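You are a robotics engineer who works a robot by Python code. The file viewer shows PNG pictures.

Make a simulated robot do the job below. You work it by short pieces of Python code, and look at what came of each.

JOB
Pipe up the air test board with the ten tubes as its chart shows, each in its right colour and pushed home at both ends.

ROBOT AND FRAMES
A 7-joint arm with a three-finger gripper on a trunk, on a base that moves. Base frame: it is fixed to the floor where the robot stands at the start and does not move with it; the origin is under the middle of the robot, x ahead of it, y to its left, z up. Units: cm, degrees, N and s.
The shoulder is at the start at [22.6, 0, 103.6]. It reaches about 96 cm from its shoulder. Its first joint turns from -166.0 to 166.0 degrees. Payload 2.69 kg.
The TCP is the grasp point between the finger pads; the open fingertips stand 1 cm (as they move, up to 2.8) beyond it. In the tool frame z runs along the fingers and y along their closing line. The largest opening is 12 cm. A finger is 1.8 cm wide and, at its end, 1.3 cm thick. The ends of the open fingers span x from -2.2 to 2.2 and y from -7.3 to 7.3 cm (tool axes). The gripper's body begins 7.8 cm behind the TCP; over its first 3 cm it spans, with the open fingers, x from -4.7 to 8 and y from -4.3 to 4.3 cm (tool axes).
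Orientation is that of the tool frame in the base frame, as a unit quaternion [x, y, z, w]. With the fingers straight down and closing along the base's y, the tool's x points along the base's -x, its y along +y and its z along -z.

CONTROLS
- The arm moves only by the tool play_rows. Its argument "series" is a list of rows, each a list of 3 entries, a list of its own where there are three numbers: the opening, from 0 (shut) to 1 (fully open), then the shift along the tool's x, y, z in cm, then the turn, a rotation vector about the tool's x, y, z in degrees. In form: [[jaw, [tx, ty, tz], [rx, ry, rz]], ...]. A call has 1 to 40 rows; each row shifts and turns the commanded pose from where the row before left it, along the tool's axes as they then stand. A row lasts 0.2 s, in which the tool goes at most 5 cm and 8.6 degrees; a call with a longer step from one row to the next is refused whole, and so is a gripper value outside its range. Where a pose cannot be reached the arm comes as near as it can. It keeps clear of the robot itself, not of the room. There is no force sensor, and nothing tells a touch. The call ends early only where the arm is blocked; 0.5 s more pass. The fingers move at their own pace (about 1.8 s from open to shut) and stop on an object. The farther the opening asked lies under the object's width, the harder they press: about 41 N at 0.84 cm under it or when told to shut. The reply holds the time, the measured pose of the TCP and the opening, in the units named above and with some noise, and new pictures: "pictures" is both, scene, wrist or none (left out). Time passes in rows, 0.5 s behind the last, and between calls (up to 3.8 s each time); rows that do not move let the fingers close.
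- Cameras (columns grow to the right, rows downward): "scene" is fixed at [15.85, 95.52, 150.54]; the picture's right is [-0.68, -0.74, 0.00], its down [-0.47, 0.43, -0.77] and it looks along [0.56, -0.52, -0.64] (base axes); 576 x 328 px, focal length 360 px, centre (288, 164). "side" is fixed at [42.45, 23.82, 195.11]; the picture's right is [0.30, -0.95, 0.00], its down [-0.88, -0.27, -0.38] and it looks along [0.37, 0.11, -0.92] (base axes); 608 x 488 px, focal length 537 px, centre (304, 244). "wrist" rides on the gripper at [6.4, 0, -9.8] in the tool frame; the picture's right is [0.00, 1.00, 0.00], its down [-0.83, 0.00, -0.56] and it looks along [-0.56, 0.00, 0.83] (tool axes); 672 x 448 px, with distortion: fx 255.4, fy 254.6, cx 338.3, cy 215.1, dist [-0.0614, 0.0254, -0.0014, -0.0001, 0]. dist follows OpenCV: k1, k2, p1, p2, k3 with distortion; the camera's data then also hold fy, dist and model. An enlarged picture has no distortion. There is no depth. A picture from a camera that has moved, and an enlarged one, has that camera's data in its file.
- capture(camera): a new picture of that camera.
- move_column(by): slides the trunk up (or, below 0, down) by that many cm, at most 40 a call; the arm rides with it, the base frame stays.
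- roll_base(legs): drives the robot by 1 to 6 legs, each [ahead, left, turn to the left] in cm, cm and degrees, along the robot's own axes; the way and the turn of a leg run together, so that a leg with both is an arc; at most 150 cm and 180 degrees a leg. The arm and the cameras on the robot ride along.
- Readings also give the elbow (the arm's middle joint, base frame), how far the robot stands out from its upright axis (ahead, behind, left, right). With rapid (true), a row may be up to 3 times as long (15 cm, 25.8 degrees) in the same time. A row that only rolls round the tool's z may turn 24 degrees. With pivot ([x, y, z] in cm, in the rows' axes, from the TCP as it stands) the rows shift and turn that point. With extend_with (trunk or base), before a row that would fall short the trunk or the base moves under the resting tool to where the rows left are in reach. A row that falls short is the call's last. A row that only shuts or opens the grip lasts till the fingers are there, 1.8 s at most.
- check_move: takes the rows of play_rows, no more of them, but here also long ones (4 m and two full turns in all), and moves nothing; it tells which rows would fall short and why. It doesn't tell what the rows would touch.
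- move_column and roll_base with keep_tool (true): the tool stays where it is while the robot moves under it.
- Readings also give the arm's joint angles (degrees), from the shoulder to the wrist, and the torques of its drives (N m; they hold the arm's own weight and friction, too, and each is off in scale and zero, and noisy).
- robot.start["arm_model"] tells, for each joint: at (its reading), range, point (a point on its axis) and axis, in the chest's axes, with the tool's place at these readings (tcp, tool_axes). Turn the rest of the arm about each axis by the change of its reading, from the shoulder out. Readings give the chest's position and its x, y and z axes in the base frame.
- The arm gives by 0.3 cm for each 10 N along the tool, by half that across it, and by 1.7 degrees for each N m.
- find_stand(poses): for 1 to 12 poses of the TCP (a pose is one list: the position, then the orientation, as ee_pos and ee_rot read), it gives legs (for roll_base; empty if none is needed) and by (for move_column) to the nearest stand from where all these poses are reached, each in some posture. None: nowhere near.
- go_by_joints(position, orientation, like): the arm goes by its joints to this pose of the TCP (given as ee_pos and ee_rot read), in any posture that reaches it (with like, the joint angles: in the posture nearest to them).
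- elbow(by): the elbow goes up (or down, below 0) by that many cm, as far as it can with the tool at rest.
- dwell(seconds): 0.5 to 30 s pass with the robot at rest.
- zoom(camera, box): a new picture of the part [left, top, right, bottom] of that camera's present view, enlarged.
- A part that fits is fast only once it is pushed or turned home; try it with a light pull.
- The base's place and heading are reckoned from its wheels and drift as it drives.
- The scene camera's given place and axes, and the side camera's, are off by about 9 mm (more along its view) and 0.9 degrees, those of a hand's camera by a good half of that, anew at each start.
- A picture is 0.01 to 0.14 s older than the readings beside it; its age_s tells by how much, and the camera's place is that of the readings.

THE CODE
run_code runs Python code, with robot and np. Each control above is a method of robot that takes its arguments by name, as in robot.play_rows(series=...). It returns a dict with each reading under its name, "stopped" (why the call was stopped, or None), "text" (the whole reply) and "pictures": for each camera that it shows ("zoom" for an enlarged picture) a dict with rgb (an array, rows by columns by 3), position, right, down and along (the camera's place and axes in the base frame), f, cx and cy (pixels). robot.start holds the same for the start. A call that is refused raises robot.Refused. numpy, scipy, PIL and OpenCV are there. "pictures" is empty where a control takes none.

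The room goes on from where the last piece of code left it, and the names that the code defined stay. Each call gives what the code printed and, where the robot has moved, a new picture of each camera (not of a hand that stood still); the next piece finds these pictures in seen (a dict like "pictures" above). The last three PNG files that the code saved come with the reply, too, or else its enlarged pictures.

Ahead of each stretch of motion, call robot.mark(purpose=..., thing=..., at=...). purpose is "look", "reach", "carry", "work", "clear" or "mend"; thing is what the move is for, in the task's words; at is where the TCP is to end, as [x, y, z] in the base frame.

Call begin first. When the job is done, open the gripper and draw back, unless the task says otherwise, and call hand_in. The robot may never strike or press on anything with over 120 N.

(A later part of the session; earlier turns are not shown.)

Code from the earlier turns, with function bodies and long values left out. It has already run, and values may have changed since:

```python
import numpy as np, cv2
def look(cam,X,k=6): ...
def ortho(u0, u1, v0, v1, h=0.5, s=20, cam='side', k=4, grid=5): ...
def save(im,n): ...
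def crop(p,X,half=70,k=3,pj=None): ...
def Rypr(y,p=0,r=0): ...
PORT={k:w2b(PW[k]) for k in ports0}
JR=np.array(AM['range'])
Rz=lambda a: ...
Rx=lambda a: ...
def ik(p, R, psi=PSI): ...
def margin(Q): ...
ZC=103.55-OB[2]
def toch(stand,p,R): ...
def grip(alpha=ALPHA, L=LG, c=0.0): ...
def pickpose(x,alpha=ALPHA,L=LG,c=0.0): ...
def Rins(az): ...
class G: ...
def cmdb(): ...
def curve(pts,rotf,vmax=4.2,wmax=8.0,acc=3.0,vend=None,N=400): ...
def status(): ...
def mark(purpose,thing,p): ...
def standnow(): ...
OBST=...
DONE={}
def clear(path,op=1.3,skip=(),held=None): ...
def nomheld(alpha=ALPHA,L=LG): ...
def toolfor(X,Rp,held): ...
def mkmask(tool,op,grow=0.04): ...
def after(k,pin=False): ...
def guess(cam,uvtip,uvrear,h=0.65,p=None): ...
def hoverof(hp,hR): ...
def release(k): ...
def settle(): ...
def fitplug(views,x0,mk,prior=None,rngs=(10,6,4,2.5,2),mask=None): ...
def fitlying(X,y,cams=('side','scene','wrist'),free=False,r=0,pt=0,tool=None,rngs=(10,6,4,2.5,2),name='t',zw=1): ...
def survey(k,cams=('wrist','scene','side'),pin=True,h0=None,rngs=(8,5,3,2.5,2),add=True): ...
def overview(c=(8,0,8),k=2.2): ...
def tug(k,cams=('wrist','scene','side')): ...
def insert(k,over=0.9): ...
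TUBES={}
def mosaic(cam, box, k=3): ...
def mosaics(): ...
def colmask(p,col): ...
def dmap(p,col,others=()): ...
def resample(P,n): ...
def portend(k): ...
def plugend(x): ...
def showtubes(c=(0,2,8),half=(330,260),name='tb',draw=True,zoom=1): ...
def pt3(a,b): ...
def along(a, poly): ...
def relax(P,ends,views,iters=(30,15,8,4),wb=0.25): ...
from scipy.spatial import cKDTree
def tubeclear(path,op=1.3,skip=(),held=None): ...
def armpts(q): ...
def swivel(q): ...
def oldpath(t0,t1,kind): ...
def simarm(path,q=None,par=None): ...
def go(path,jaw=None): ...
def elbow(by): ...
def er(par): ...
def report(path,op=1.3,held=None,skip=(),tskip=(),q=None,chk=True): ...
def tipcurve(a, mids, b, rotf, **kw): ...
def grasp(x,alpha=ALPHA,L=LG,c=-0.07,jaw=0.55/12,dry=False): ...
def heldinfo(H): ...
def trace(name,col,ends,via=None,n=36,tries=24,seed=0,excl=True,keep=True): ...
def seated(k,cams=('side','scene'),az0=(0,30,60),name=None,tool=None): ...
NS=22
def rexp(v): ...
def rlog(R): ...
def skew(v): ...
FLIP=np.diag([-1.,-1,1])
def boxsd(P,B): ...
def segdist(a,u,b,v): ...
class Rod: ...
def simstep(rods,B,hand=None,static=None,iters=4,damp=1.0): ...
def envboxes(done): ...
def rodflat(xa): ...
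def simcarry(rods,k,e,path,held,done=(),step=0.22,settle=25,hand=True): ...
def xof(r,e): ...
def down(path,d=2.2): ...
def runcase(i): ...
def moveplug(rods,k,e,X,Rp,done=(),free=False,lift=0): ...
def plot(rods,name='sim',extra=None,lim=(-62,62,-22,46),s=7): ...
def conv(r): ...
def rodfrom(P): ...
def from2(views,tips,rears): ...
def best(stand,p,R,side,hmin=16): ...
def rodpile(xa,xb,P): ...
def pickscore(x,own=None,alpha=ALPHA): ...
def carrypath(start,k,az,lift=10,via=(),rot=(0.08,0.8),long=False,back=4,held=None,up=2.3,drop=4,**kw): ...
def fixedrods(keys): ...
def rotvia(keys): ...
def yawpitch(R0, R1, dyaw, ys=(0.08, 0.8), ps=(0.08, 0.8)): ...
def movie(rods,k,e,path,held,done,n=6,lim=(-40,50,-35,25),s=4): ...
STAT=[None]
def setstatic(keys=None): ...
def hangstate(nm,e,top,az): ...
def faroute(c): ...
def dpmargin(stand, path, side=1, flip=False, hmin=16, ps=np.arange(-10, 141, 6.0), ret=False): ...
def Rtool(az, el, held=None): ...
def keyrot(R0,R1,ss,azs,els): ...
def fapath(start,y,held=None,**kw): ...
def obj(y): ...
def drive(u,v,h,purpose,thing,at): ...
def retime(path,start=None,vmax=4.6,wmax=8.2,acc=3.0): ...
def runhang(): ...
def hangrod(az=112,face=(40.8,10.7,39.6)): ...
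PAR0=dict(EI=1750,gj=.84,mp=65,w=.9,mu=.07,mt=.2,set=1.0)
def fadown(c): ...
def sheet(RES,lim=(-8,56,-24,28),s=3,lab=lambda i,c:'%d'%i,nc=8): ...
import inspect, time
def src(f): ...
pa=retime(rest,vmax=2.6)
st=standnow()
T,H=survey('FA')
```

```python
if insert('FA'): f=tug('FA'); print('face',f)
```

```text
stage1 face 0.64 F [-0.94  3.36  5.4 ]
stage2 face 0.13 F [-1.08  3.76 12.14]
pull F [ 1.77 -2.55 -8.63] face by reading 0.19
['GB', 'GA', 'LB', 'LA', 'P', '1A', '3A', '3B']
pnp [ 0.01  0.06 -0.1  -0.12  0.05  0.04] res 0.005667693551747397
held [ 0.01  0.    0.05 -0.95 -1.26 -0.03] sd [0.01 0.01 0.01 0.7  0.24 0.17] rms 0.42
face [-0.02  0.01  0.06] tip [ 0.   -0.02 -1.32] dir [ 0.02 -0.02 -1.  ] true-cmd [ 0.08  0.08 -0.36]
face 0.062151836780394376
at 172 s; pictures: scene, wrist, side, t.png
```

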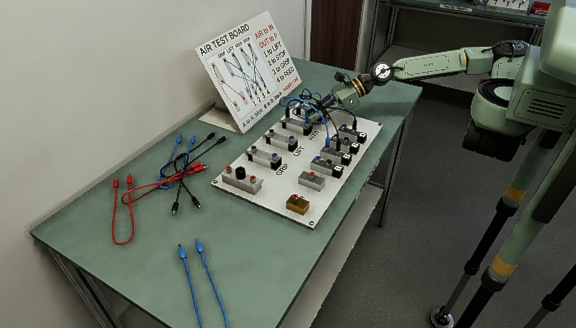

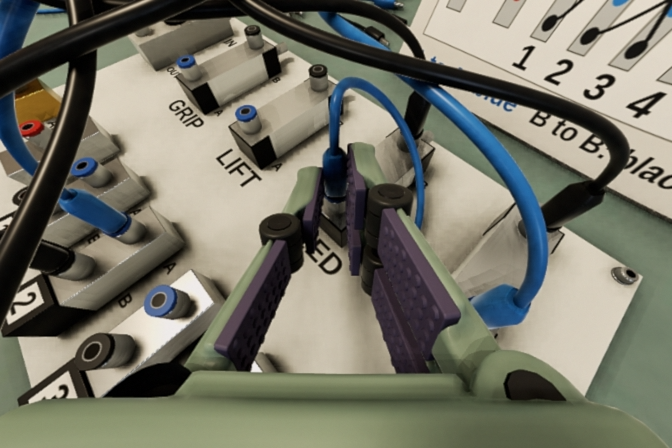

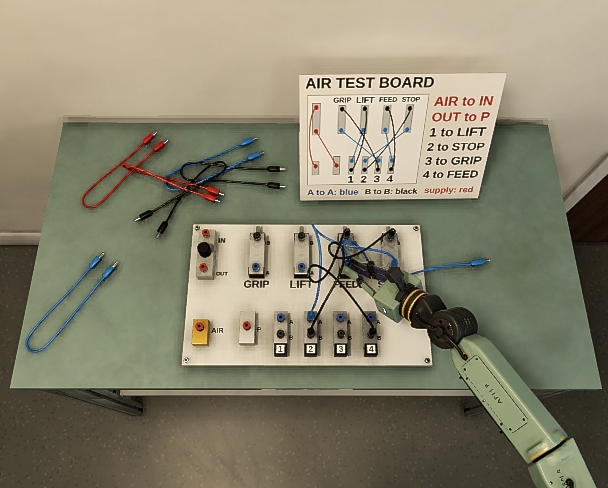

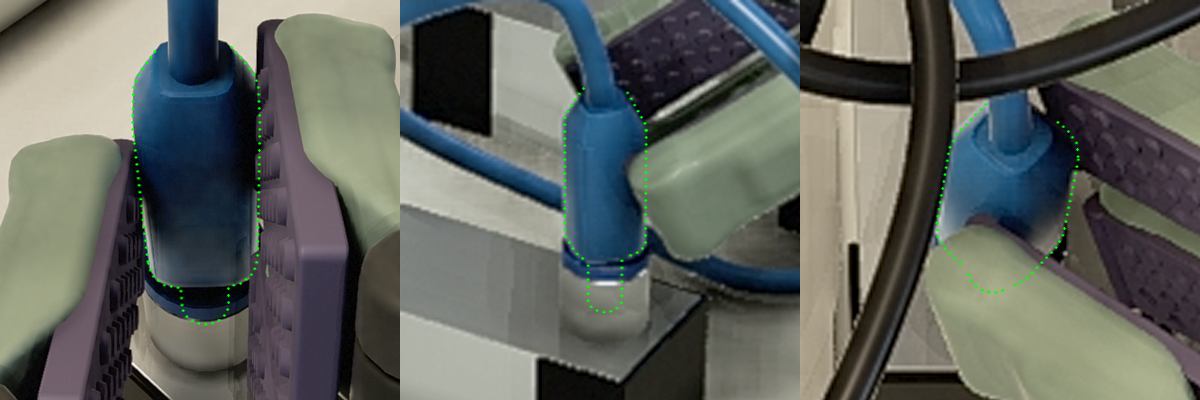

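```python
DONE['FA']='B2'; print(DONE); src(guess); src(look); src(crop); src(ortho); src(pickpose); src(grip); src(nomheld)
im=ortho(20,50,-5,20); print(type(im)); save(im,'o')
```

```text
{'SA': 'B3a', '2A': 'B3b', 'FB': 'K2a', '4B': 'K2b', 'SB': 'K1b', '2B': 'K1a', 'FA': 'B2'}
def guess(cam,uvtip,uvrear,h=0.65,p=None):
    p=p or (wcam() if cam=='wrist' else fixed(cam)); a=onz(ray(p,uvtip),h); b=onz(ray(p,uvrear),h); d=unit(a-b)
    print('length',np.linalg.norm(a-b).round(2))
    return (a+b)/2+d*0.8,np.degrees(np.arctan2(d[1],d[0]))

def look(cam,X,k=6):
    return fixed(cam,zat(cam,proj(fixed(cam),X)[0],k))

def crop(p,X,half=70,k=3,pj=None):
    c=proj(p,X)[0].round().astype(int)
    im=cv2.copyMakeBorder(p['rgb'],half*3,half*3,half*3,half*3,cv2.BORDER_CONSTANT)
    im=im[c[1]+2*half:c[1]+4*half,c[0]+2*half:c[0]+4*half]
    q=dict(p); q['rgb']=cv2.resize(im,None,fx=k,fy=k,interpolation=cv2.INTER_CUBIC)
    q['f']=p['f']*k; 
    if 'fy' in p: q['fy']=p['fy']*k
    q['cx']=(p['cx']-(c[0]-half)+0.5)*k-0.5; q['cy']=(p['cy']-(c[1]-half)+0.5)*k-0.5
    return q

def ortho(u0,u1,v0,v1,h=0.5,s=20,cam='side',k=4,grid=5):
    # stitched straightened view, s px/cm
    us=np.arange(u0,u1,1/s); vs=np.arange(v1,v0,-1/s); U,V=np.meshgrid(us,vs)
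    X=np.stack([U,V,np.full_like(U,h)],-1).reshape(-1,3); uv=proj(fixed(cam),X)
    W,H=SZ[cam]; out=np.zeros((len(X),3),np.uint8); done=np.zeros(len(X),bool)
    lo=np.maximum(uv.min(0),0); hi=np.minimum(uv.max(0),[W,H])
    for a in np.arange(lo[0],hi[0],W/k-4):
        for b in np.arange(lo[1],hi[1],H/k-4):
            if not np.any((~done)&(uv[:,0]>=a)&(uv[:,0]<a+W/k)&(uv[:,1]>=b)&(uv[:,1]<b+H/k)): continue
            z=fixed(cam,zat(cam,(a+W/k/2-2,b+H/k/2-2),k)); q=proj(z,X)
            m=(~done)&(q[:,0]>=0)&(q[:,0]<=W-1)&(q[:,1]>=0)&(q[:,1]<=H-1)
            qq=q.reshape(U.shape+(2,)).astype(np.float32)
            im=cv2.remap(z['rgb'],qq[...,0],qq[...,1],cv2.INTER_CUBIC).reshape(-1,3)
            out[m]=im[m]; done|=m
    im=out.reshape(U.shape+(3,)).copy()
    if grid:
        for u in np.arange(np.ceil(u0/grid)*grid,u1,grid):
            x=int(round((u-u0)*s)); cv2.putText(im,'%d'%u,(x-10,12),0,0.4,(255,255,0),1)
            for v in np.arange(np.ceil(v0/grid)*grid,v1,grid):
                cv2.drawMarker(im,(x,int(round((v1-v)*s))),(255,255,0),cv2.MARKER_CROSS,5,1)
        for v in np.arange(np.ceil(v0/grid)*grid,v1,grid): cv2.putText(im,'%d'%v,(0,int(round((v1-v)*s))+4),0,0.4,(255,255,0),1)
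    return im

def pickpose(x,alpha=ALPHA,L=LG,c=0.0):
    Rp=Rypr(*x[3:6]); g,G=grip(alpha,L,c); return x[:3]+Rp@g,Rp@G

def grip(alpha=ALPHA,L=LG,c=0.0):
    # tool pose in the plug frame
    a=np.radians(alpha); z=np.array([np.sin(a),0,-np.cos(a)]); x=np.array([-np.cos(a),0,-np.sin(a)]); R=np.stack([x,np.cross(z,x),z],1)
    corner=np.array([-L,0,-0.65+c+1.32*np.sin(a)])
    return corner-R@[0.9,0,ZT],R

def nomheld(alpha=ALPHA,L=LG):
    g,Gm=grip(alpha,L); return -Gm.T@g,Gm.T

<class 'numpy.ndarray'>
at 172 s; pictures: o.png
```

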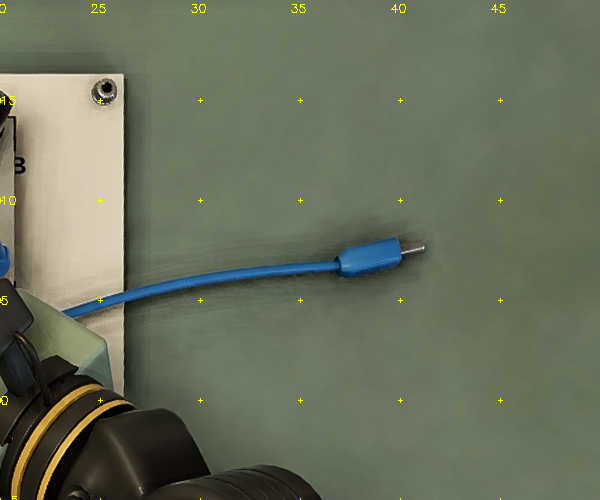

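```python
x=fitlying([39.9,7.5,0.65],14,cams=('side',))
mosaics()
P=trace('B2','B',(portend('FA'),plugend(x)),via=[(8.6,5.5,11.5),(10,8,11),(11.5,7,7),(12.5,3,4),(16,0.5,3),(22,3,2),(30,6,1)])
showtubes((18,2,8))
print(P.round(1)[::2])
hp,hR=pickpose(x); hov=hoverof(hp,hR); p,R=cmdb()
path=curve([p,p-R[:,2]*4+[0,0,.5],p-R[:,2]*12+[0,0,4],(33,-2,16),hov-hR[:,2]*6,hov],keyrot(R,hR,[0,.15,.5,.92],[136,136,158,x[3]+180],[28,28,62,118]))
qe=report(path,2.7,tskip=('B2',))
```

```text
plug [39.71  7.36  0.65 13.4   0.01  0.  ] hand off [0. 0. 0.] sd [0.01 0.01 0.   0.19 0.1  0.1 ] rms 0.31
B2 cost [7.57] top [ 7.43  5.99 11.06]
[[ 8.6  4.2  8.7]
 [ 8.   4.9 10.8]
 [ 7.1  7.1 10.7]
 [ 8.1  8.8  9.2]
 [10.2  8.7  7.8]
 [11.9  7.6  6.4]
 [12.9  6.2  4.5]
 [13.4  4.6  2.7]
 [14.9  3.   1.5]
 [17.3  2.4  1.1]
 [19.7  2.7  1.1]
 [22.   3.4  1.9]
 [24.2  3.9  3.1]
 [26.5  4.2  3.9]
 [29.   4.7  3.8]
 [31.2  5.4  2.8]
 [33.2  6.   1.5]
 [35.6  6.4  0.7]]
rows 21 every row is in reach
 env 0.4FA 1.8FA 3.4 3.8 4.9 6.2 7.2 7.9 8.3 8.8 9.4 10.1 10.7 10.9 10.2 9.0 7.7 6.4 5.0 3.3 2.7
 tubes 1.5B3 1.8B3 1.4B3 3.1 4.4 5.4 6.3 7.0 7.7 8.6 9.4 10.3 11.1 11.8 11.9 10.2 8.6 7.2 6.4 6.4 6.4
 arm to tubes 12.1 env (11.7, '4B') margin 8.0 q end [  67.  114. -106.   92.  -94.   79.  -78.] elbow 36
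 arm to tubes 12.1 env (11.7, '4B') margin 14.0 q end [  69.  102.  -93.   92. -106.   91.  -81.] elbow 29
at 172 s; pictures: scene, wrist, side, t.png, tb.png
```

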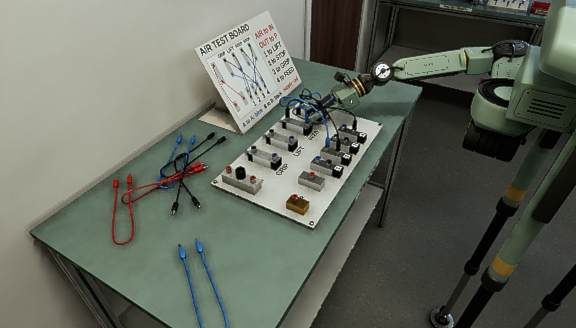

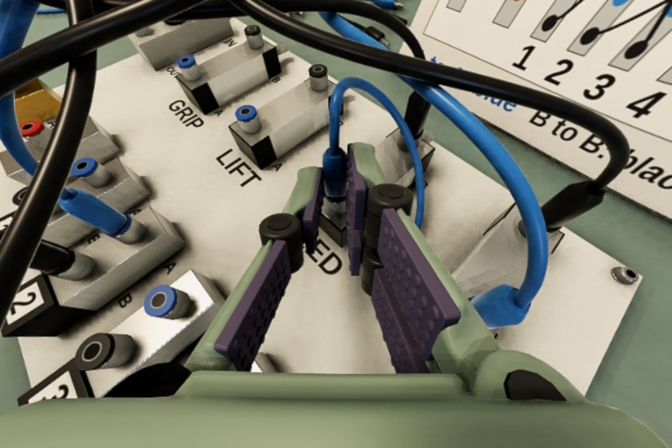

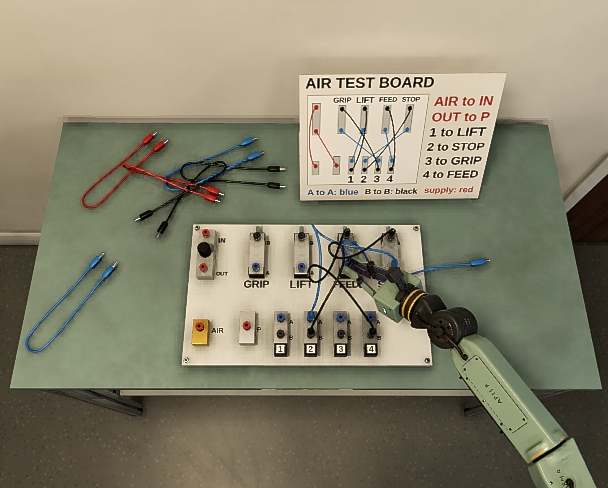

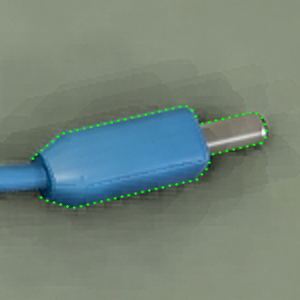

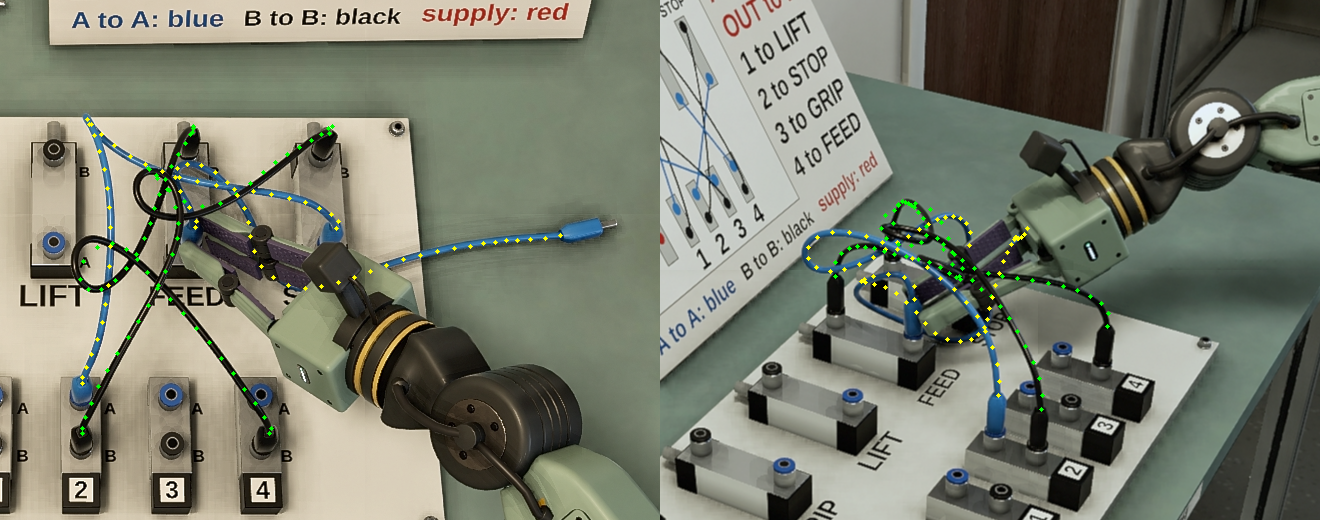

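```python
release('FA'); G.thing='blue tube, plug for valve 4 A'; mark('reach',G.thing,hov); go(path)
T=settle(); x=fitlying(x[:3],x[3],tool=T,cams=('wrist','side')); overview((22,2,8),2.2)
```

```text
t 177.2 tcp [36.96  6.65  6.23] err [ 0.11 -0.03  0.05] [-0.25 -0.03 -0.02] open 2.69 q [  68.  107.  -99.   92. -101.   86.  -80.] tau [ 0.1  17.73  7.87 -1.19 -0.64  0.31 -0.26] stop None
swivel, elbow h [71. 32.]
plug [39.48  7.35  0.65 13.13 -0.01  0.  ] hand off [ 0.    0.   -0.13] sd [0.06 0.05 0.   0.12 0.1  0.1 ] rms 0.42
at 177 s; pictures: scene, wrist, side, t.png, v1.png, v2.png
```

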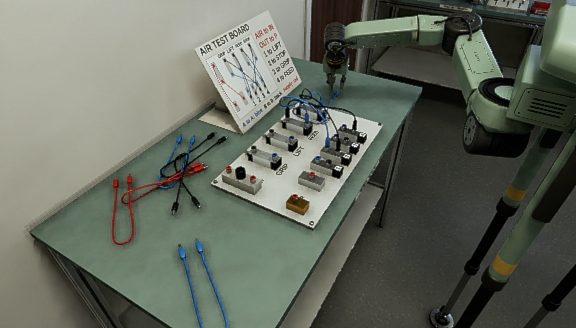

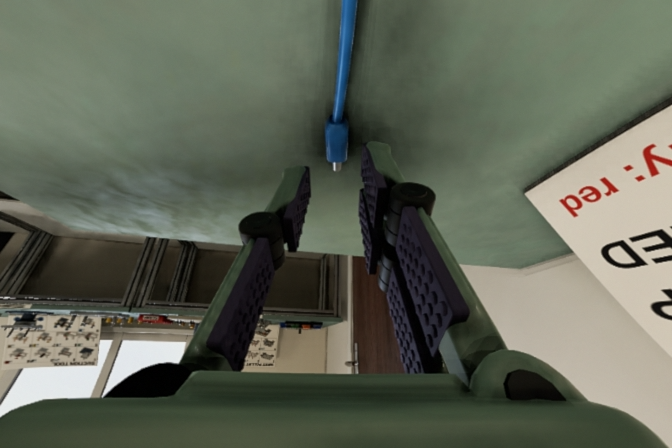

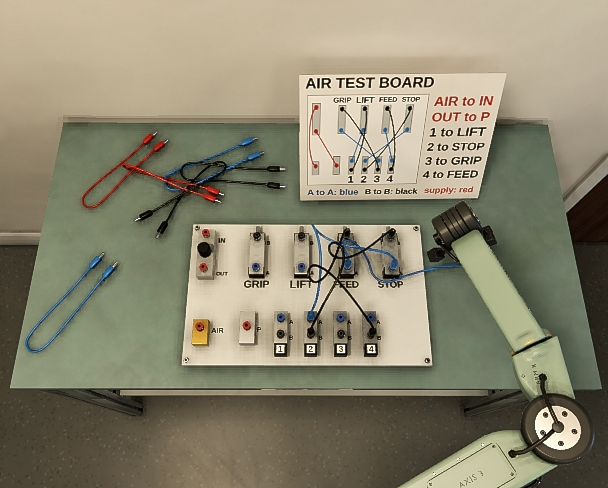

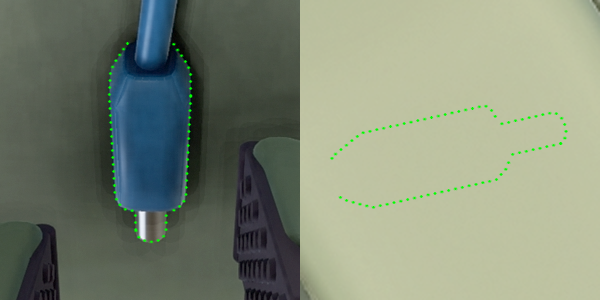

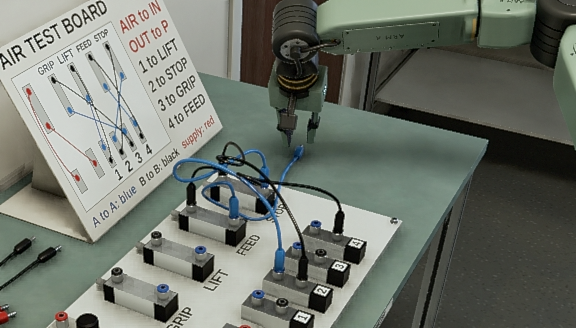

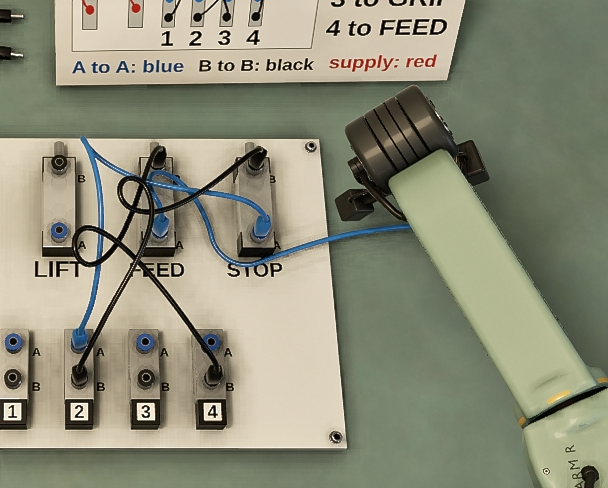

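```python
x=fitlying(x[:3],x[3],tool=T,cams=('wrist',)); xB2a=x.copy()
grasp(x); status()
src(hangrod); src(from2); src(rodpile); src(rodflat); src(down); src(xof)
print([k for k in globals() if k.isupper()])
```

```text
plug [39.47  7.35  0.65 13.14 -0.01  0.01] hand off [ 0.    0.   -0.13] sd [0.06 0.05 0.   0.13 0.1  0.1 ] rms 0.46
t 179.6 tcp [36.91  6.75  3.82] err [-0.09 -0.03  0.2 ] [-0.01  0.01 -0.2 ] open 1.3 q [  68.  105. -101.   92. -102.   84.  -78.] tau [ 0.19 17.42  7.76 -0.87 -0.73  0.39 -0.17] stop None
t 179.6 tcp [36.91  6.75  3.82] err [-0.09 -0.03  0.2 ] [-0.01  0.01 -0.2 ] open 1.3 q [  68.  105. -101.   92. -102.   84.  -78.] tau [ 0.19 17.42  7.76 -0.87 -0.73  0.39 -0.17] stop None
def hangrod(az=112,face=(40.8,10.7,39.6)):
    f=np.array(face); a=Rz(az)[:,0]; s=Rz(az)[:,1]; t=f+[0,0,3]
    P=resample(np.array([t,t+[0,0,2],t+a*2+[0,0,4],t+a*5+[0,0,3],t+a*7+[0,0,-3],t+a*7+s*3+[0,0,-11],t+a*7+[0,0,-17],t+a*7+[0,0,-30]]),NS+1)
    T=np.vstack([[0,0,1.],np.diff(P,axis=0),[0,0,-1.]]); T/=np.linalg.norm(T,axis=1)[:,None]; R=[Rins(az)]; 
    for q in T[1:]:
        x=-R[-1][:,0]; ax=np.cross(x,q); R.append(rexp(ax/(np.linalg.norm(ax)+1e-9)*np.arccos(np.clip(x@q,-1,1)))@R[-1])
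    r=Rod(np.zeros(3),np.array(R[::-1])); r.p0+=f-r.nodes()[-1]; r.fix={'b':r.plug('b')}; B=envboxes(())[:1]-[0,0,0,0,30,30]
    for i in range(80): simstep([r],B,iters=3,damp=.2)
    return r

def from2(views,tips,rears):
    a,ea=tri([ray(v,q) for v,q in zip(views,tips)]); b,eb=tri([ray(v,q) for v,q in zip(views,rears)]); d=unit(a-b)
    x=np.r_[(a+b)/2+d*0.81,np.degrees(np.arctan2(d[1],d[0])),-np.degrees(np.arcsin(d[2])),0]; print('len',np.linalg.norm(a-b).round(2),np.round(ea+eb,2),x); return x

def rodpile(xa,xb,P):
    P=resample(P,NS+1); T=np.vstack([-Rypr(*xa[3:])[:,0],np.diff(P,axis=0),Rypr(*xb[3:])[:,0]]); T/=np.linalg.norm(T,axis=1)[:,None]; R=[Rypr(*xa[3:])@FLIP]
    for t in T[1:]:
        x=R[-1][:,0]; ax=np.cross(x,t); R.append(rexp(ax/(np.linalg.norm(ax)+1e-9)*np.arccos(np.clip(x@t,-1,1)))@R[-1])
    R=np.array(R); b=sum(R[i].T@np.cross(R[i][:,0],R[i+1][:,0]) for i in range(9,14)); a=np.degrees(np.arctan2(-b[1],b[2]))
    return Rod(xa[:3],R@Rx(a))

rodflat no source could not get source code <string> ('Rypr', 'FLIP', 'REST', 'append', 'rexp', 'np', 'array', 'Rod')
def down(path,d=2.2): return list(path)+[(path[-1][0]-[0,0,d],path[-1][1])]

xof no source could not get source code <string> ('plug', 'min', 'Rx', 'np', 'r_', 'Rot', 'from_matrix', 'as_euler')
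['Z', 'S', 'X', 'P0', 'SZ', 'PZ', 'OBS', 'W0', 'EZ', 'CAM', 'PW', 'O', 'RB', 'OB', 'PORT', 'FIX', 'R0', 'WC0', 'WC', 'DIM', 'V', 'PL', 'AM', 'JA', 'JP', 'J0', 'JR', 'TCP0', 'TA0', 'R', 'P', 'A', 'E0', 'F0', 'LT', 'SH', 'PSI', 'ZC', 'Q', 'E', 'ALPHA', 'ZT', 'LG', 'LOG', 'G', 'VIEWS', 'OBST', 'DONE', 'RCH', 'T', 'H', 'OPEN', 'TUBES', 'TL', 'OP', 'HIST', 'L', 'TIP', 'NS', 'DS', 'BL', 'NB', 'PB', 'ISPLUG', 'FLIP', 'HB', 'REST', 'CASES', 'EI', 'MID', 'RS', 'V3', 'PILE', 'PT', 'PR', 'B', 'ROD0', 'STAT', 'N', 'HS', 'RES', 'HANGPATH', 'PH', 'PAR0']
at 180 s; pictures: scene, wrist, side, t.png, g.png
```

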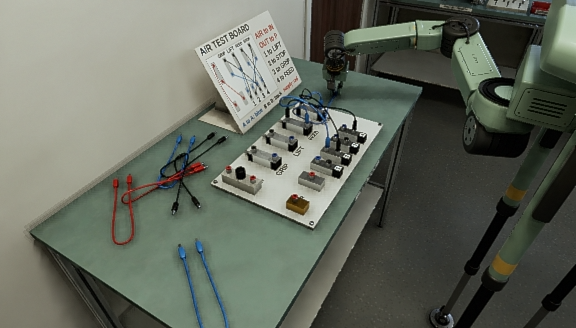

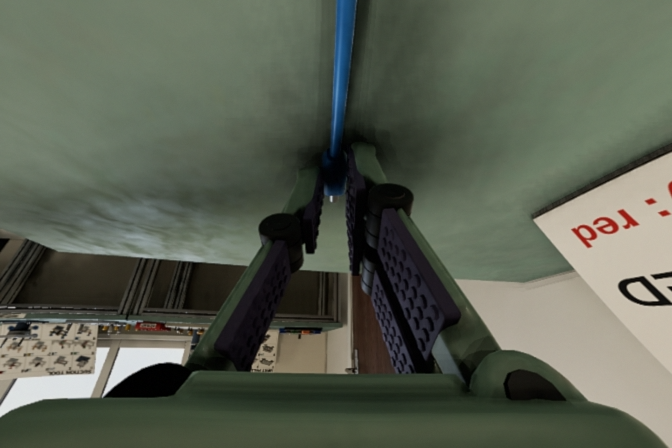

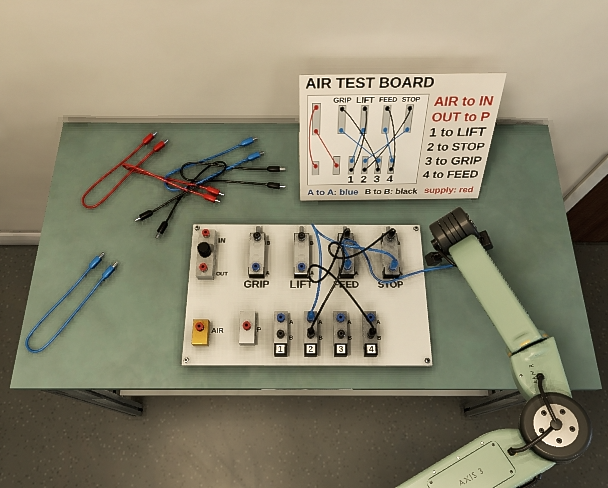

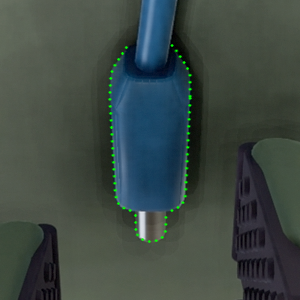

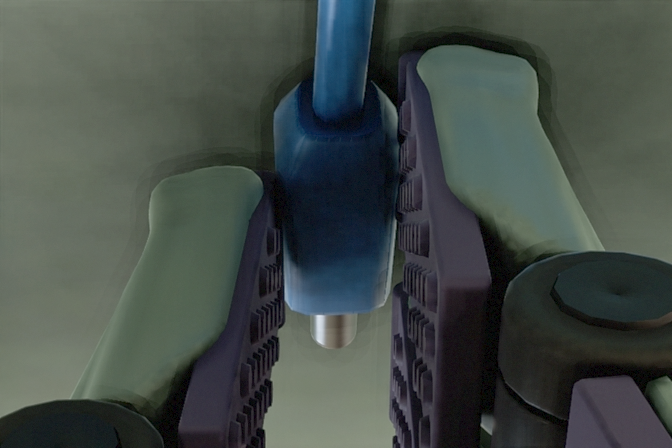

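```python
import copy
P=trace('B2','B',(portend('FA'),plugend(xB2a)),via=[(8.2,5.5,11.5),(8.5,9,11),(11.5,9,7),(13,5,3.5),(16,0.5,2),(22,3,1.6),(30,6,.6)]) if mosaics() else None
print(P.round(1)[::2]); showtubes((18,2,8))
Rod.par=PAR0; setstatic(['B3','K2','K1'])
t0=time.time()
r=hangrod(); held=nomheld()
p0,R0_=toolfor(np.array([40.8,10.7,39.6]),Rins(112),held)
gp,gR=toolfor(PORT['FA']+[0,0,2.3],Rins(136),held)
hist=curve([p0,(38,-6,26),(30,-12,18),(24.9,-8.6,15.5),(17,-3.6,12.3),gp],keyrot(R0_,gR,[0,.02,.3,.6,.88,.9],[112,112,120,130,136,136],[28]*6),vmax=2.6)
simcarry([r],0,'b',[(p0,R0_)]+down(hist),held,DONE)
print(xof(r,'a'),time.time()-t0); rB2=copy.deepcopy(r); plot([r],extra=[TUBES['B2']],lim=(-10,56,-22,28),s=8)
```

```text
B2 cost [4.01] top [ 7.6   6.17 10.94]
[[ 8.6  4.2  8.7]
 [ 8.1  5.  10.8]
 [ 7.4  7.3 10.5]
 [ 7.9  9.   8.8]
 [ 9.3  9.7  6.8]
 [11.1  9.3  5.1]
 [12.6  8.1  3.5]
 [13.6  6.2  2.3]
 [14.5  3.9  1.6]
 [16.2  2.1  1.9]
 [18.6  2.   2.4]
 [21.   3.   2.4]
 [23.2  3.9  1.8]
 [25.5  4.8  1.2]
 [27.9  5.5  0.8]
 [30.3  6.   0.6]
 [32.8  6.2  0.6]
 [35.3  6.4  0.7]]
[38.36 10.99  0.6  30.48  4.98  3.43] 1.949683666229248
at 180 s; pictures: tb.png, sim.png
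```

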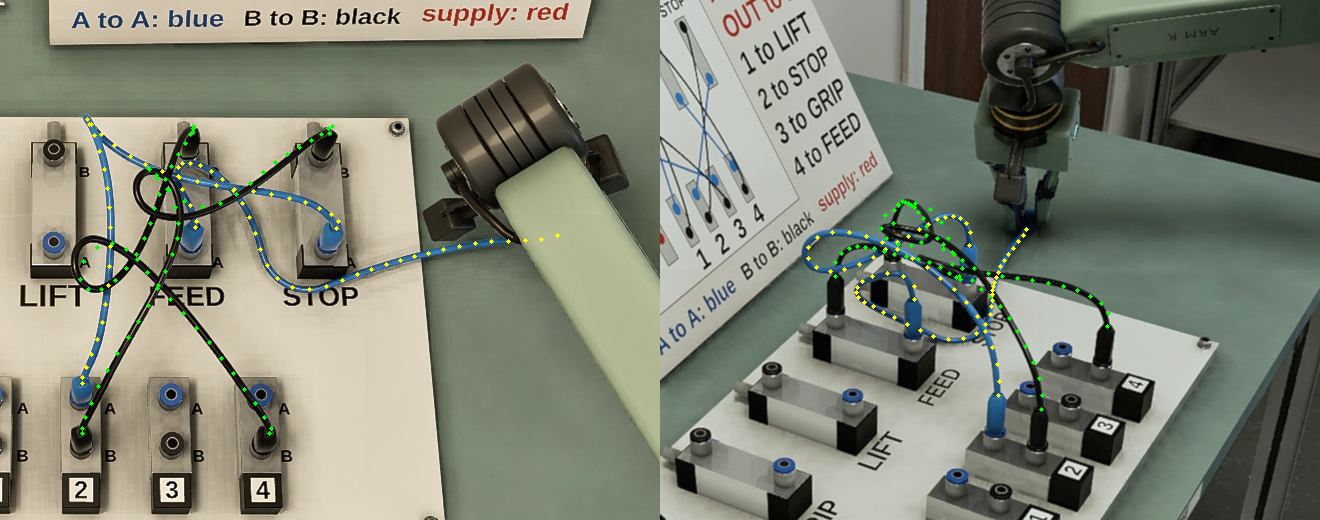

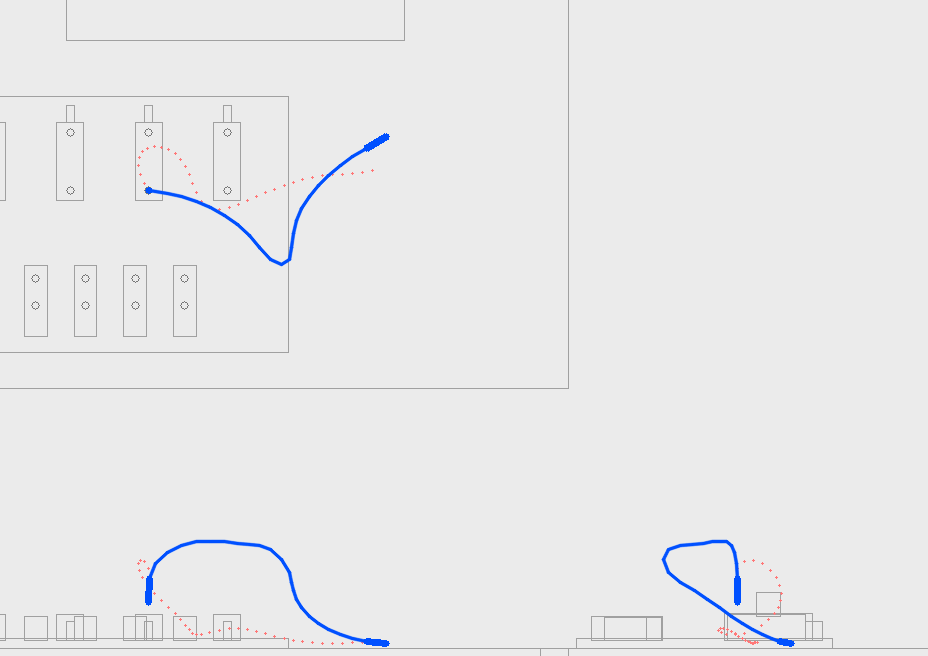

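```python
def rodtrace(P,endA,endB,tw=0):
    # P runs from end a to end b; endA/endB=(face,R plug); extra quarter turns tw go to the loose end's roll
    P=resample(P,NS+1); T=np.vstack([-endA[1][:,0],np.diff(P,axis=0),endB[1][:,0]]); T/=np.linalg.norm(T,axis=1)[:,None]; R=[endA[1]@FLIP]
    for t in T[1:]:
        x=R[-1][:,0]; ax=np.cross(x,t); R.append(rexp(ax/(np.linalg.norm(ax)+1e-9)*np.arccos(np.clip(x@t,-1,1)))@R[-1])
    d=R[-1].T@endB[1]; a=np.degrees(np.arctan2(d[2,1],d[1,1]))+tw*360; n=len(R)
    R=np.array([Q@Rx(a*i/(n-1)) for i,Q in enumerate(R)]); r=Rod(endA[0],R); r.fix={'a':endA,'b':endB}; return r,a
print(rB2.plug('b'),Rins(136))
RES=[]
for roll in (0,90,180,270):
    for tw in (-1,0,1):
        r,a=rodtrace(TUBES['B2'][::-1],(xB2a[:3],Rypr(*xB2a[3:])@Rx(roll)),(PORT['FA'],Rins(136)),tw)
        if abs(a)>330: continue
        B=envboxes(DONE)
        for i in range(60): simstep([r],B,static=STAT[0],iters=4)
        d=cKDTree(resample(TUBES['B2'],200)).query(r.nodes()[1:-1])[0]
        r2=copy.deepcopy(r); r2.fix.pop('a')
        for i in range(60): simstep([r2],B,static=STAT[0],iters=4)
        print(roll,round(a),'dist',d.mean().round(2),d.max().round(2),'free',xof(r2,'a')); RES.append(((roll,round(a)),[r,r2],None))
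sheet(RES,lab=lambda i,c:str(c),nc=4,s=4)
```

```text
(array([8.6 , 4.23, 5.73]), array([[-0.01,  0.7 ,  0.72],
       [ 0.  ,  0.72, -0.7 ],
       [-1.  , -0.01, -0.01]])) [[ 0.    0.69  0.72]
 [ 0.    0.72 -0.69]
 [-1.    0.   -0.  ]]
0 -256 dist 2.09 6.04 free [36.18  4.22  0.63 11.24  1.38 -0.07]
0 104 dist 2.55 7.86 free [36.74  5.84  0.62 17.49  3.12  1.06]
90 -166 dist 2.15 6.38 free [36.19  4.67  0.63 12.76  1.42 -0.1 ]
90 194 dist 2.91 8.55 free [37.09  6.94  0.6  20.68  7.03  0.22]
180 -76 dist 2.18 7.06 free [36.13  4.89  0.63 13.71  1.41 -0.11]
180 284 dist 5.84 11.1 free [ 35.36   7.38   0.69  36.21   0.82 -16.9 ]
270 14 dist 2.27 7.39 free [36.16  5.4   0.63 15.34  1.49 -0.15]
at 180 s; pictures: sim.png
```

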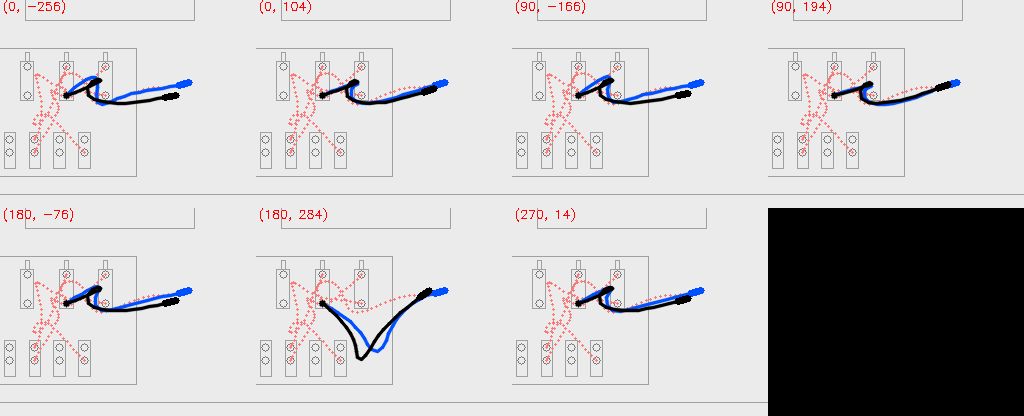

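```python
HYP=[x_[1][0] for x_ in RES[:5]+RES[6:]]; ROLLS=[x_[0] for x_ in RES[:5]+RES[6:]]
def simh(r,e,path,held,roll,done):
    h=(held[0],held[1]@Rx(roll)); r=copy.deepcopy(r); simcarry([r],0,e,path,h,done); return r
st0=cmdb(); paths={}
paths['A']=carrypath(st0,'4A',200,lift=8,back=7,drop=3)
paths['B']=carrypath(st0,'4A',200,lift=10,via=[(34,-6,22)],back=5,drop=9)
paths['C']=carrypath(st0,'4A',185,lift=5,via=[(34,-9,12)],back=7,drop=2)
R2_=[]
t0=time.time()
for k,pa in paths.items():
    for r,(roll,a) in zip(HYP,ROLLS):
        rr=simh(r,'a',[st0]+down(pa),G.held,roll,DONE); R2_.append(((k,a),rr,None))
print(time.time()-t0)
sheet(R2_,lab=lambda i,c:str(c),nc=6,s=4,lim=(-8,40,-24,22))
for c,r,_ in R2_: N=r.nodes(); print(c,'top',N[N[:,2].argmax()].round(0),'min dist to 3A col',np.linalg.norm(N[:,:2]-PORT['3A'][:2],axis=1).min().round(1))
```

```text
25.294483184814453
('A', -256) top [10. -2. 13.] min dist to 3A col 0.8
('A', 104) top [15.  9. 17.] min dist to 3A col 6.2
('A', -166) top [14.  5. 13.] min dist to 3A col 6.2
('A', 194) top [13. 10. 17.] min dist to 3A col 6.2
('A', -76) top [15.  6. 15.] min dist to 3A col 6.2
('A', 14) top [16.  7. 16.] min dist to 3A col 6.2
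('B', -256) top [14.  5. 13.] min dist to 3A col 6.2
('B', 104) top [16.  6. 14.] min dist to 3A col 6.2
('B', -166) top [14.  5. 13.] min dist to 3A col 6.2
('B', 194) top [13.  8. 14.] min dist to 3A col 6.2
('B', -76) top [14.  6. 15.] min dist to 3A col 6.2
('B', 14) top [16.  6. 14.] min dist to 3A col 6.2
('C', -256) top [10. -2. 13.] min dist to 3A col 0.4
('C', 104) top [16.  6. 14.] min dist to 3A col 6.2
('C', -166) top [15.  2. 15.] min dist to 3A col 6.2
('C', 194) top [12.  8. 14.] min dist to 3A col 6.2
('C', -76) top [16.  5. 14.] min dist to 3A col 6.2
('C', 14) top [12.  8. 14.] min dist to 3A col 6.2
at 180 s; pictures: sim.png
```

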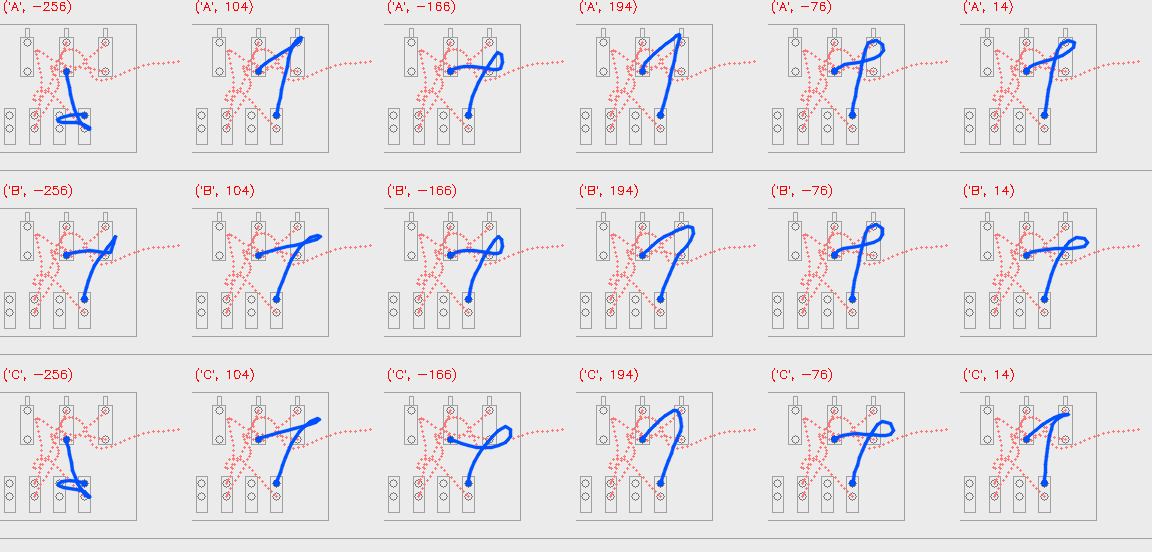

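```python
for az in (195,205):
    pa=carrypath(st0,'4A',az,lift=10,via=[(34,-5,22)],back=6,drop=8)
    print(az); qe=report(pa,1.3,held=G.held,tskip=('B2',))
    gp,gR=toolfor(PORT['4A'],Rins(az),G.held); print(' seated, open:',clear([(gp,gR)],2.7,skip=('4A',)),tubeclear([(gp,gR)],2.7,skip=('B2',)))
print([k for k in OBST])
```

```text
195
rows 22 every row is in reach
 env 0.6table 2.2 4.8 7.2 8.9 10.3 11.3 12.2 12.9 13.6 14.1 14.1 14.0 13.2 12.0 10.6 9.2 6.7 4.0 2.4 1.34B 0.94A
 tubes 5.8 6.3 7.5 9.1 11.1 13.3 14.9 14.5 14.2 14.0 14.0 13.8 13.6 13.0 11.9 10.4 9.0 7.7 4.6 2.2 1.4K2 1.3K2
 arm to tubes 11.7 env (12.6, 'SA') margin 3.0 q end [ 79.  85. -85.  91. -33.  96. -88.] elbow 19
 arm to tubes 11.7 env (12.6, 'SA') margin 5.0 q end [  78.  101. -102.   91.  -17.   89. -103.] elbow 28
 seated, open: [(0.28, '4B')] [(1.3, 'K2')]
205
rows 22 every row is in reach
 env 0.6table 2.2 4.8 7.2 8.9 10.3 11.3 12.2 12.9 13.6 14.0 14.0 13.8 12.8 11.4 10.0 8.6 6.9 4.2 2.5 1.44A 0.94A
 tubes 5.8 6.3 7.5 9.1 11.1 13.3 14.8 14.4 14.1 14.0 13.9 13.7 13.4 12.6 11.2 9.7 8.3 7.2 4.9 2.6 1.7K2 1.6K2
 arm to tubes 11.7 env (9.3, 'table') margin 0.0 q end [ 70.  73. -71.  85. -44. 112. -82.] elbow 12
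 arm to tubes 11.7 env (12.6, 'SA') margin 0.0 q end [  73.   98.  -99.   85.  -22.   98. -104.] elbow 26
 seated, open: [(0.51, 'v13')] [(1.6, 'K2')]
['table', 'board', 'reg', 'knob', 'airb', 'pb', 'wall', 'v-5', 'v0', 'v6', 'v13', 'c-11', 'rod-11', 'c-1', 'rod-1', 'c8', 'rod8', 'c18', 'rod18']
at 180 s; pictures: scene, wrist, side
```

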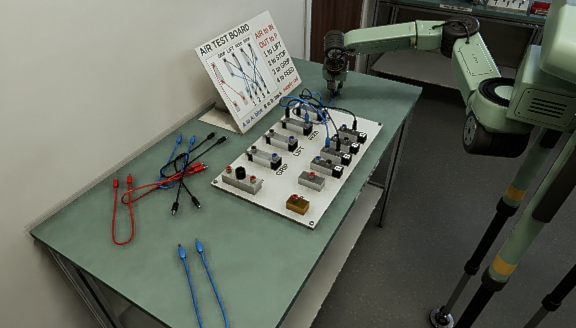

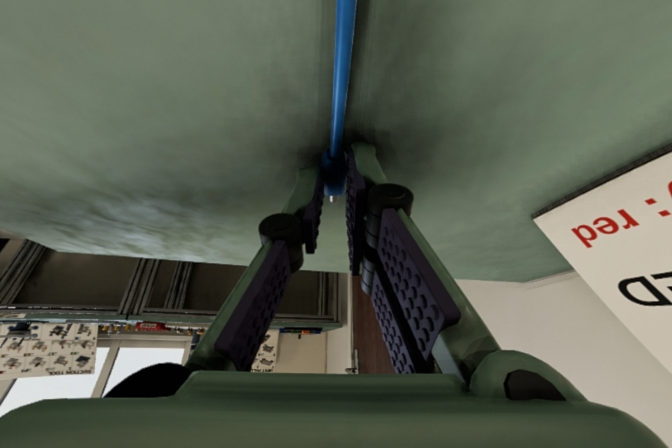

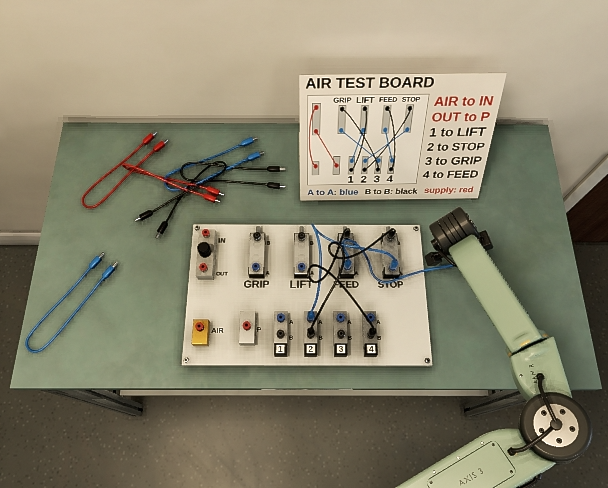

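```python
print(JR.T)
p,R=st0
def p4(az,amid,via,rot=(0.06,.4,.8)):
    gp,gR=toolfor(PORT['4A']+[0,0,2.3],Rins(az),G.held); a=Rz(az)[:,0]
    return curve([p,p+[0,0,10],via,gp-a*6+[0,0,8],gp+[0,0,1],gp],keyrot(R,gR,[0,rot[0],rot[1],rot[2],.9],[193.1,193.1,amid,az-3,az],[118,118,70,29,28]),vmax=3.2,wmax=7.8)
for az,amid,via in [(200,196,(34,-5,22)),(200,178,(34,-5,22)),(200,165,(33,-7,21)),(200,178,(30,-7,21))]:
    pa=p4(az,amid,via); print(az,amid,via,len(pa))
    for par in (np.array([0.3,0.3,0.3,0,-9.]),G.par):
        Q=simarm(pa,None,par); m=np.minimum(Q-JR[:,0],JR[:,1]-Q); print('  ',m.min(0).round(0),Q[-1].round(0),round(swivel(Q[-1])[1]))
```

```text
[[-164.  -66. -147.    2. -164. -115. -172.]
 [ 164.  124.  147.  147.  164.  115.  172.]]
200 196 (34, -5, 22) 22
   [88. 15. 47. 55. 62.  2. 67.] [ 76.  84. -84.  88. -34. 101. -89.] 18
   [88. 17. 45. 55. 61.  3. 67.] [  75.  101. -102.   88.  -18.   93. -105.] 28
200 178 (34, -5, 22) 23
   [84. 15. 47. 55. 62.  7. 84.] [ 76.  83. -83.  88. -35. 101. -88.] 18
   [83. 17. 45. 55. 61. 12. 67.] [  75.  101. -102.   88.  -18.   93. -105.] 28
200 165 (33, -7, 21) 24
   [79. 15. 47. 55. 62.  7. 85.] [ 76.  81. -81.  88. -36. 102. -87.] 17
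   [77. 17. 45. 55. 61. 13. 68.] [  75.  100. -102.   88.  -18.   93. -104.] 28
200 178 (30, -7, 21) 22
   [83. 15. 47. 55. 62.  8. 84.] [ 76.  83. -83.  88. -35. 101. -88.] 18
   [82. 17. 45. 55. 61. 13. 67.] [  75.  101. -102.   88.  -18.   93. -105.] 28
at 180 s; pictures: none, as the robot has not moved
```

```python
pa=p4(200,180,(33,-6,22)); qe=report(pa,1.3,held=G.held,tskip=('B2',))
mark('carry',G.thing,pa[-1][0]); go(pa); T,H=survey('4A'); heldinfo(H); overview((12,0,8),2.6)
```

```text
rows 23 every row is in reach
 env 0.6table 2.1 4.4 6.1 7.5 8.5 9.4 10.3 11.2 12.2 13.2 13.9 14.0 13.5 12.7 11.4 10.0 8.6 6.4 4.0 2.4 1.44A 0.94A
 tubes 5.8 6.3 7.6 9.1 10.8 12.7 14.7 14.7 14.3 14.0 13.8 13.7 13.6 13.3 12.6 11.3 9.7 8.3 7.3 4.6 2.4 1.5K2 1.5K2
 arm to tubes 11.7 env (12.6, 'SA') margin 7.0 q end [ 76.  83. -83.  88. -34. 101. -89.] elbow 18
 arm to tubes 11.7 env (12.6, 'SA') margin 12.0 q end [  75.  101. -102.   88.  -18.   93. -105.] elbow 28
t 184.6 tcp [15.64 -5.85  9.93] err [-0.15 -0.05  0.  ] [-0.07  0.21 -0.07] open 1.3 q [ 76.  82. -82.  88. -36. 102. -87.] tau [ 0.37 16.08  7.78  1.9   1.88  0.03 -0.26] stop None
swivel, elbow h [102.  17.]
['GB', 'GA', 'LA', 'P', '1B', '3A', '3B']
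pnp [ 0.12  0.13  0.06 -0.08  0.01 -0.  ] res 0.0064587904621352405
held [ 0.11 -0.02  0.03 -2.05 -1.11 -0.96] sd [0.01 0.   0.   0.74 0.15 0.1 ] rms 0.45
face [0.03 0.07 2.08] tip [0.06 0.06 0.7 ] dir [ 0.02 -0.01 -1.  ] true-cmd [ 0.01  0.08 -0.11]
vs nominal: shift [ 0.11 -0.02  0.03] rot [-2.05 -1.11 -0.96]
  thumb corner [-1.95 -0.66 -0.04]  rear finger inner [-1.55  0.64  0.22]  rear finger outer [-3.15  0.64 -0.59]  front finger inner [-0.8   0.64  0.6 ]
at 185 s; pictures: scene, wrist, side, t.png, v1.png, v2.png
```

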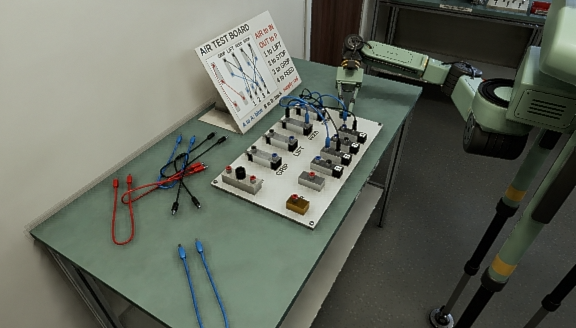

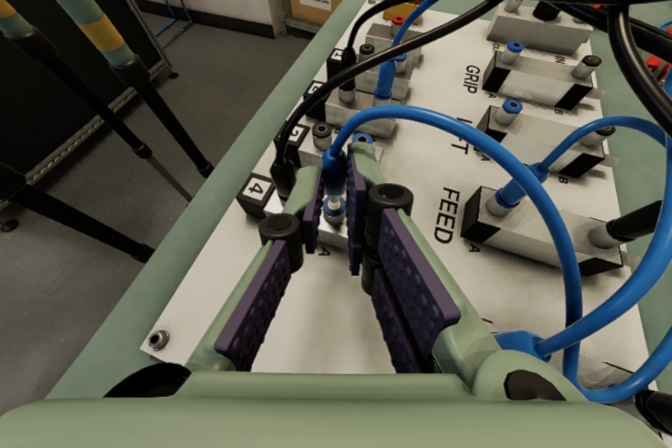

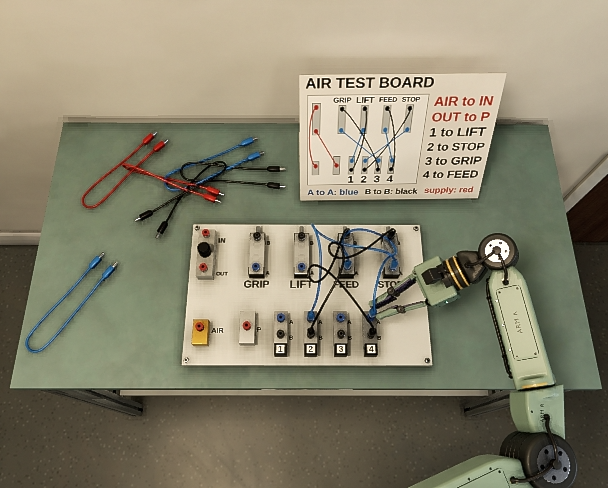

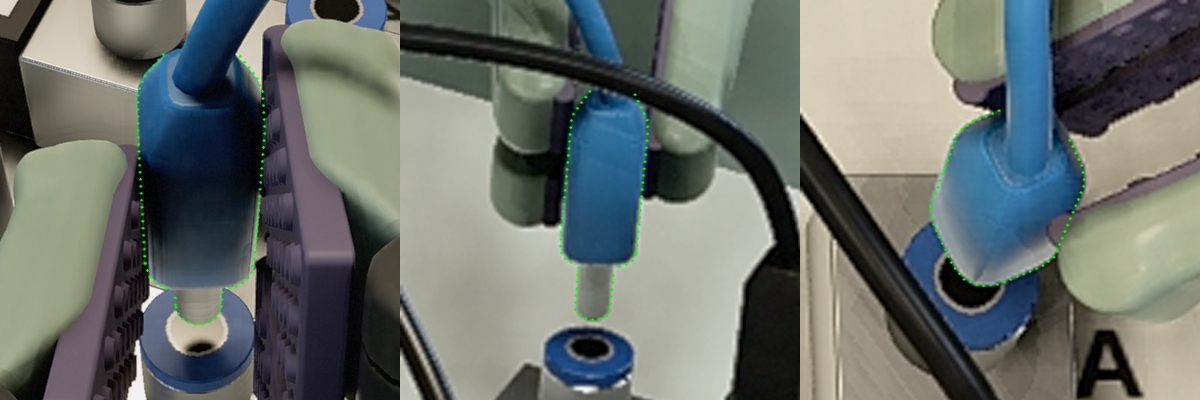

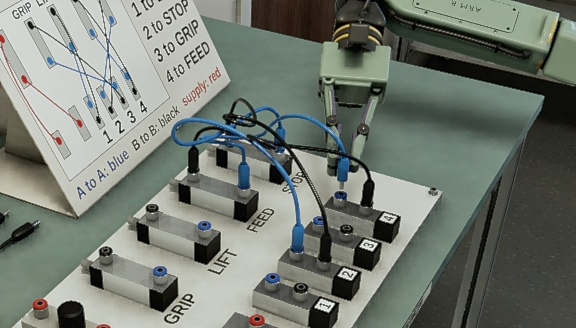

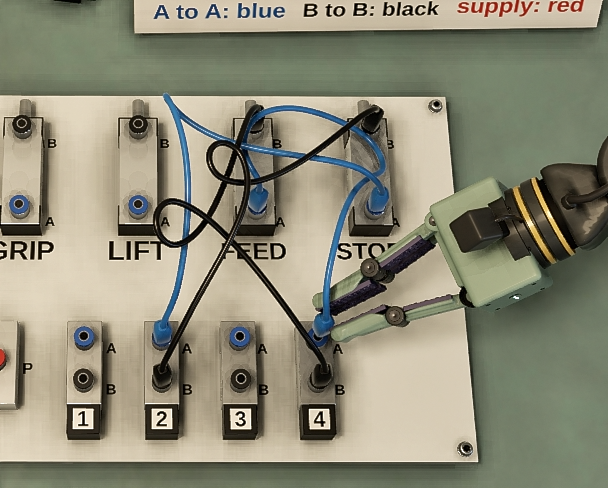

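```python
if insert('4A'): f=tug('4A'); print('face',f)
```

```text
stage1 face 0.49 F [0.62 0.57 8.44]
stage2 face 0.12 F [-0.93  1.84 20.14]
pull F [-0.04  0.52 -6.9 ] face by reading 0.23
['GB', 'GA', 'LB', 'LA', '1A', '1B', '3A', '3B']
pnp [ 0.21 -0.03  0.01 -0.03  0.09  0.01] res 0.027498329753528415
held [ 0.05  0.06 -0.05 -1.23  0.65  1.88] sd [0.01 0.01 0.01 0.73 0.33 0.16] rms 0.47
face [ 0.01 -0.01 -0.02] tip [-0.01  0.02 -1.4 ] dir [-0.02  0.02 -1.  ] true-cmd [ 0.06  0.04 -0.37]
face -0.019619509706959803
at 189 s; pictures: scene, wrist, side, t.png
```

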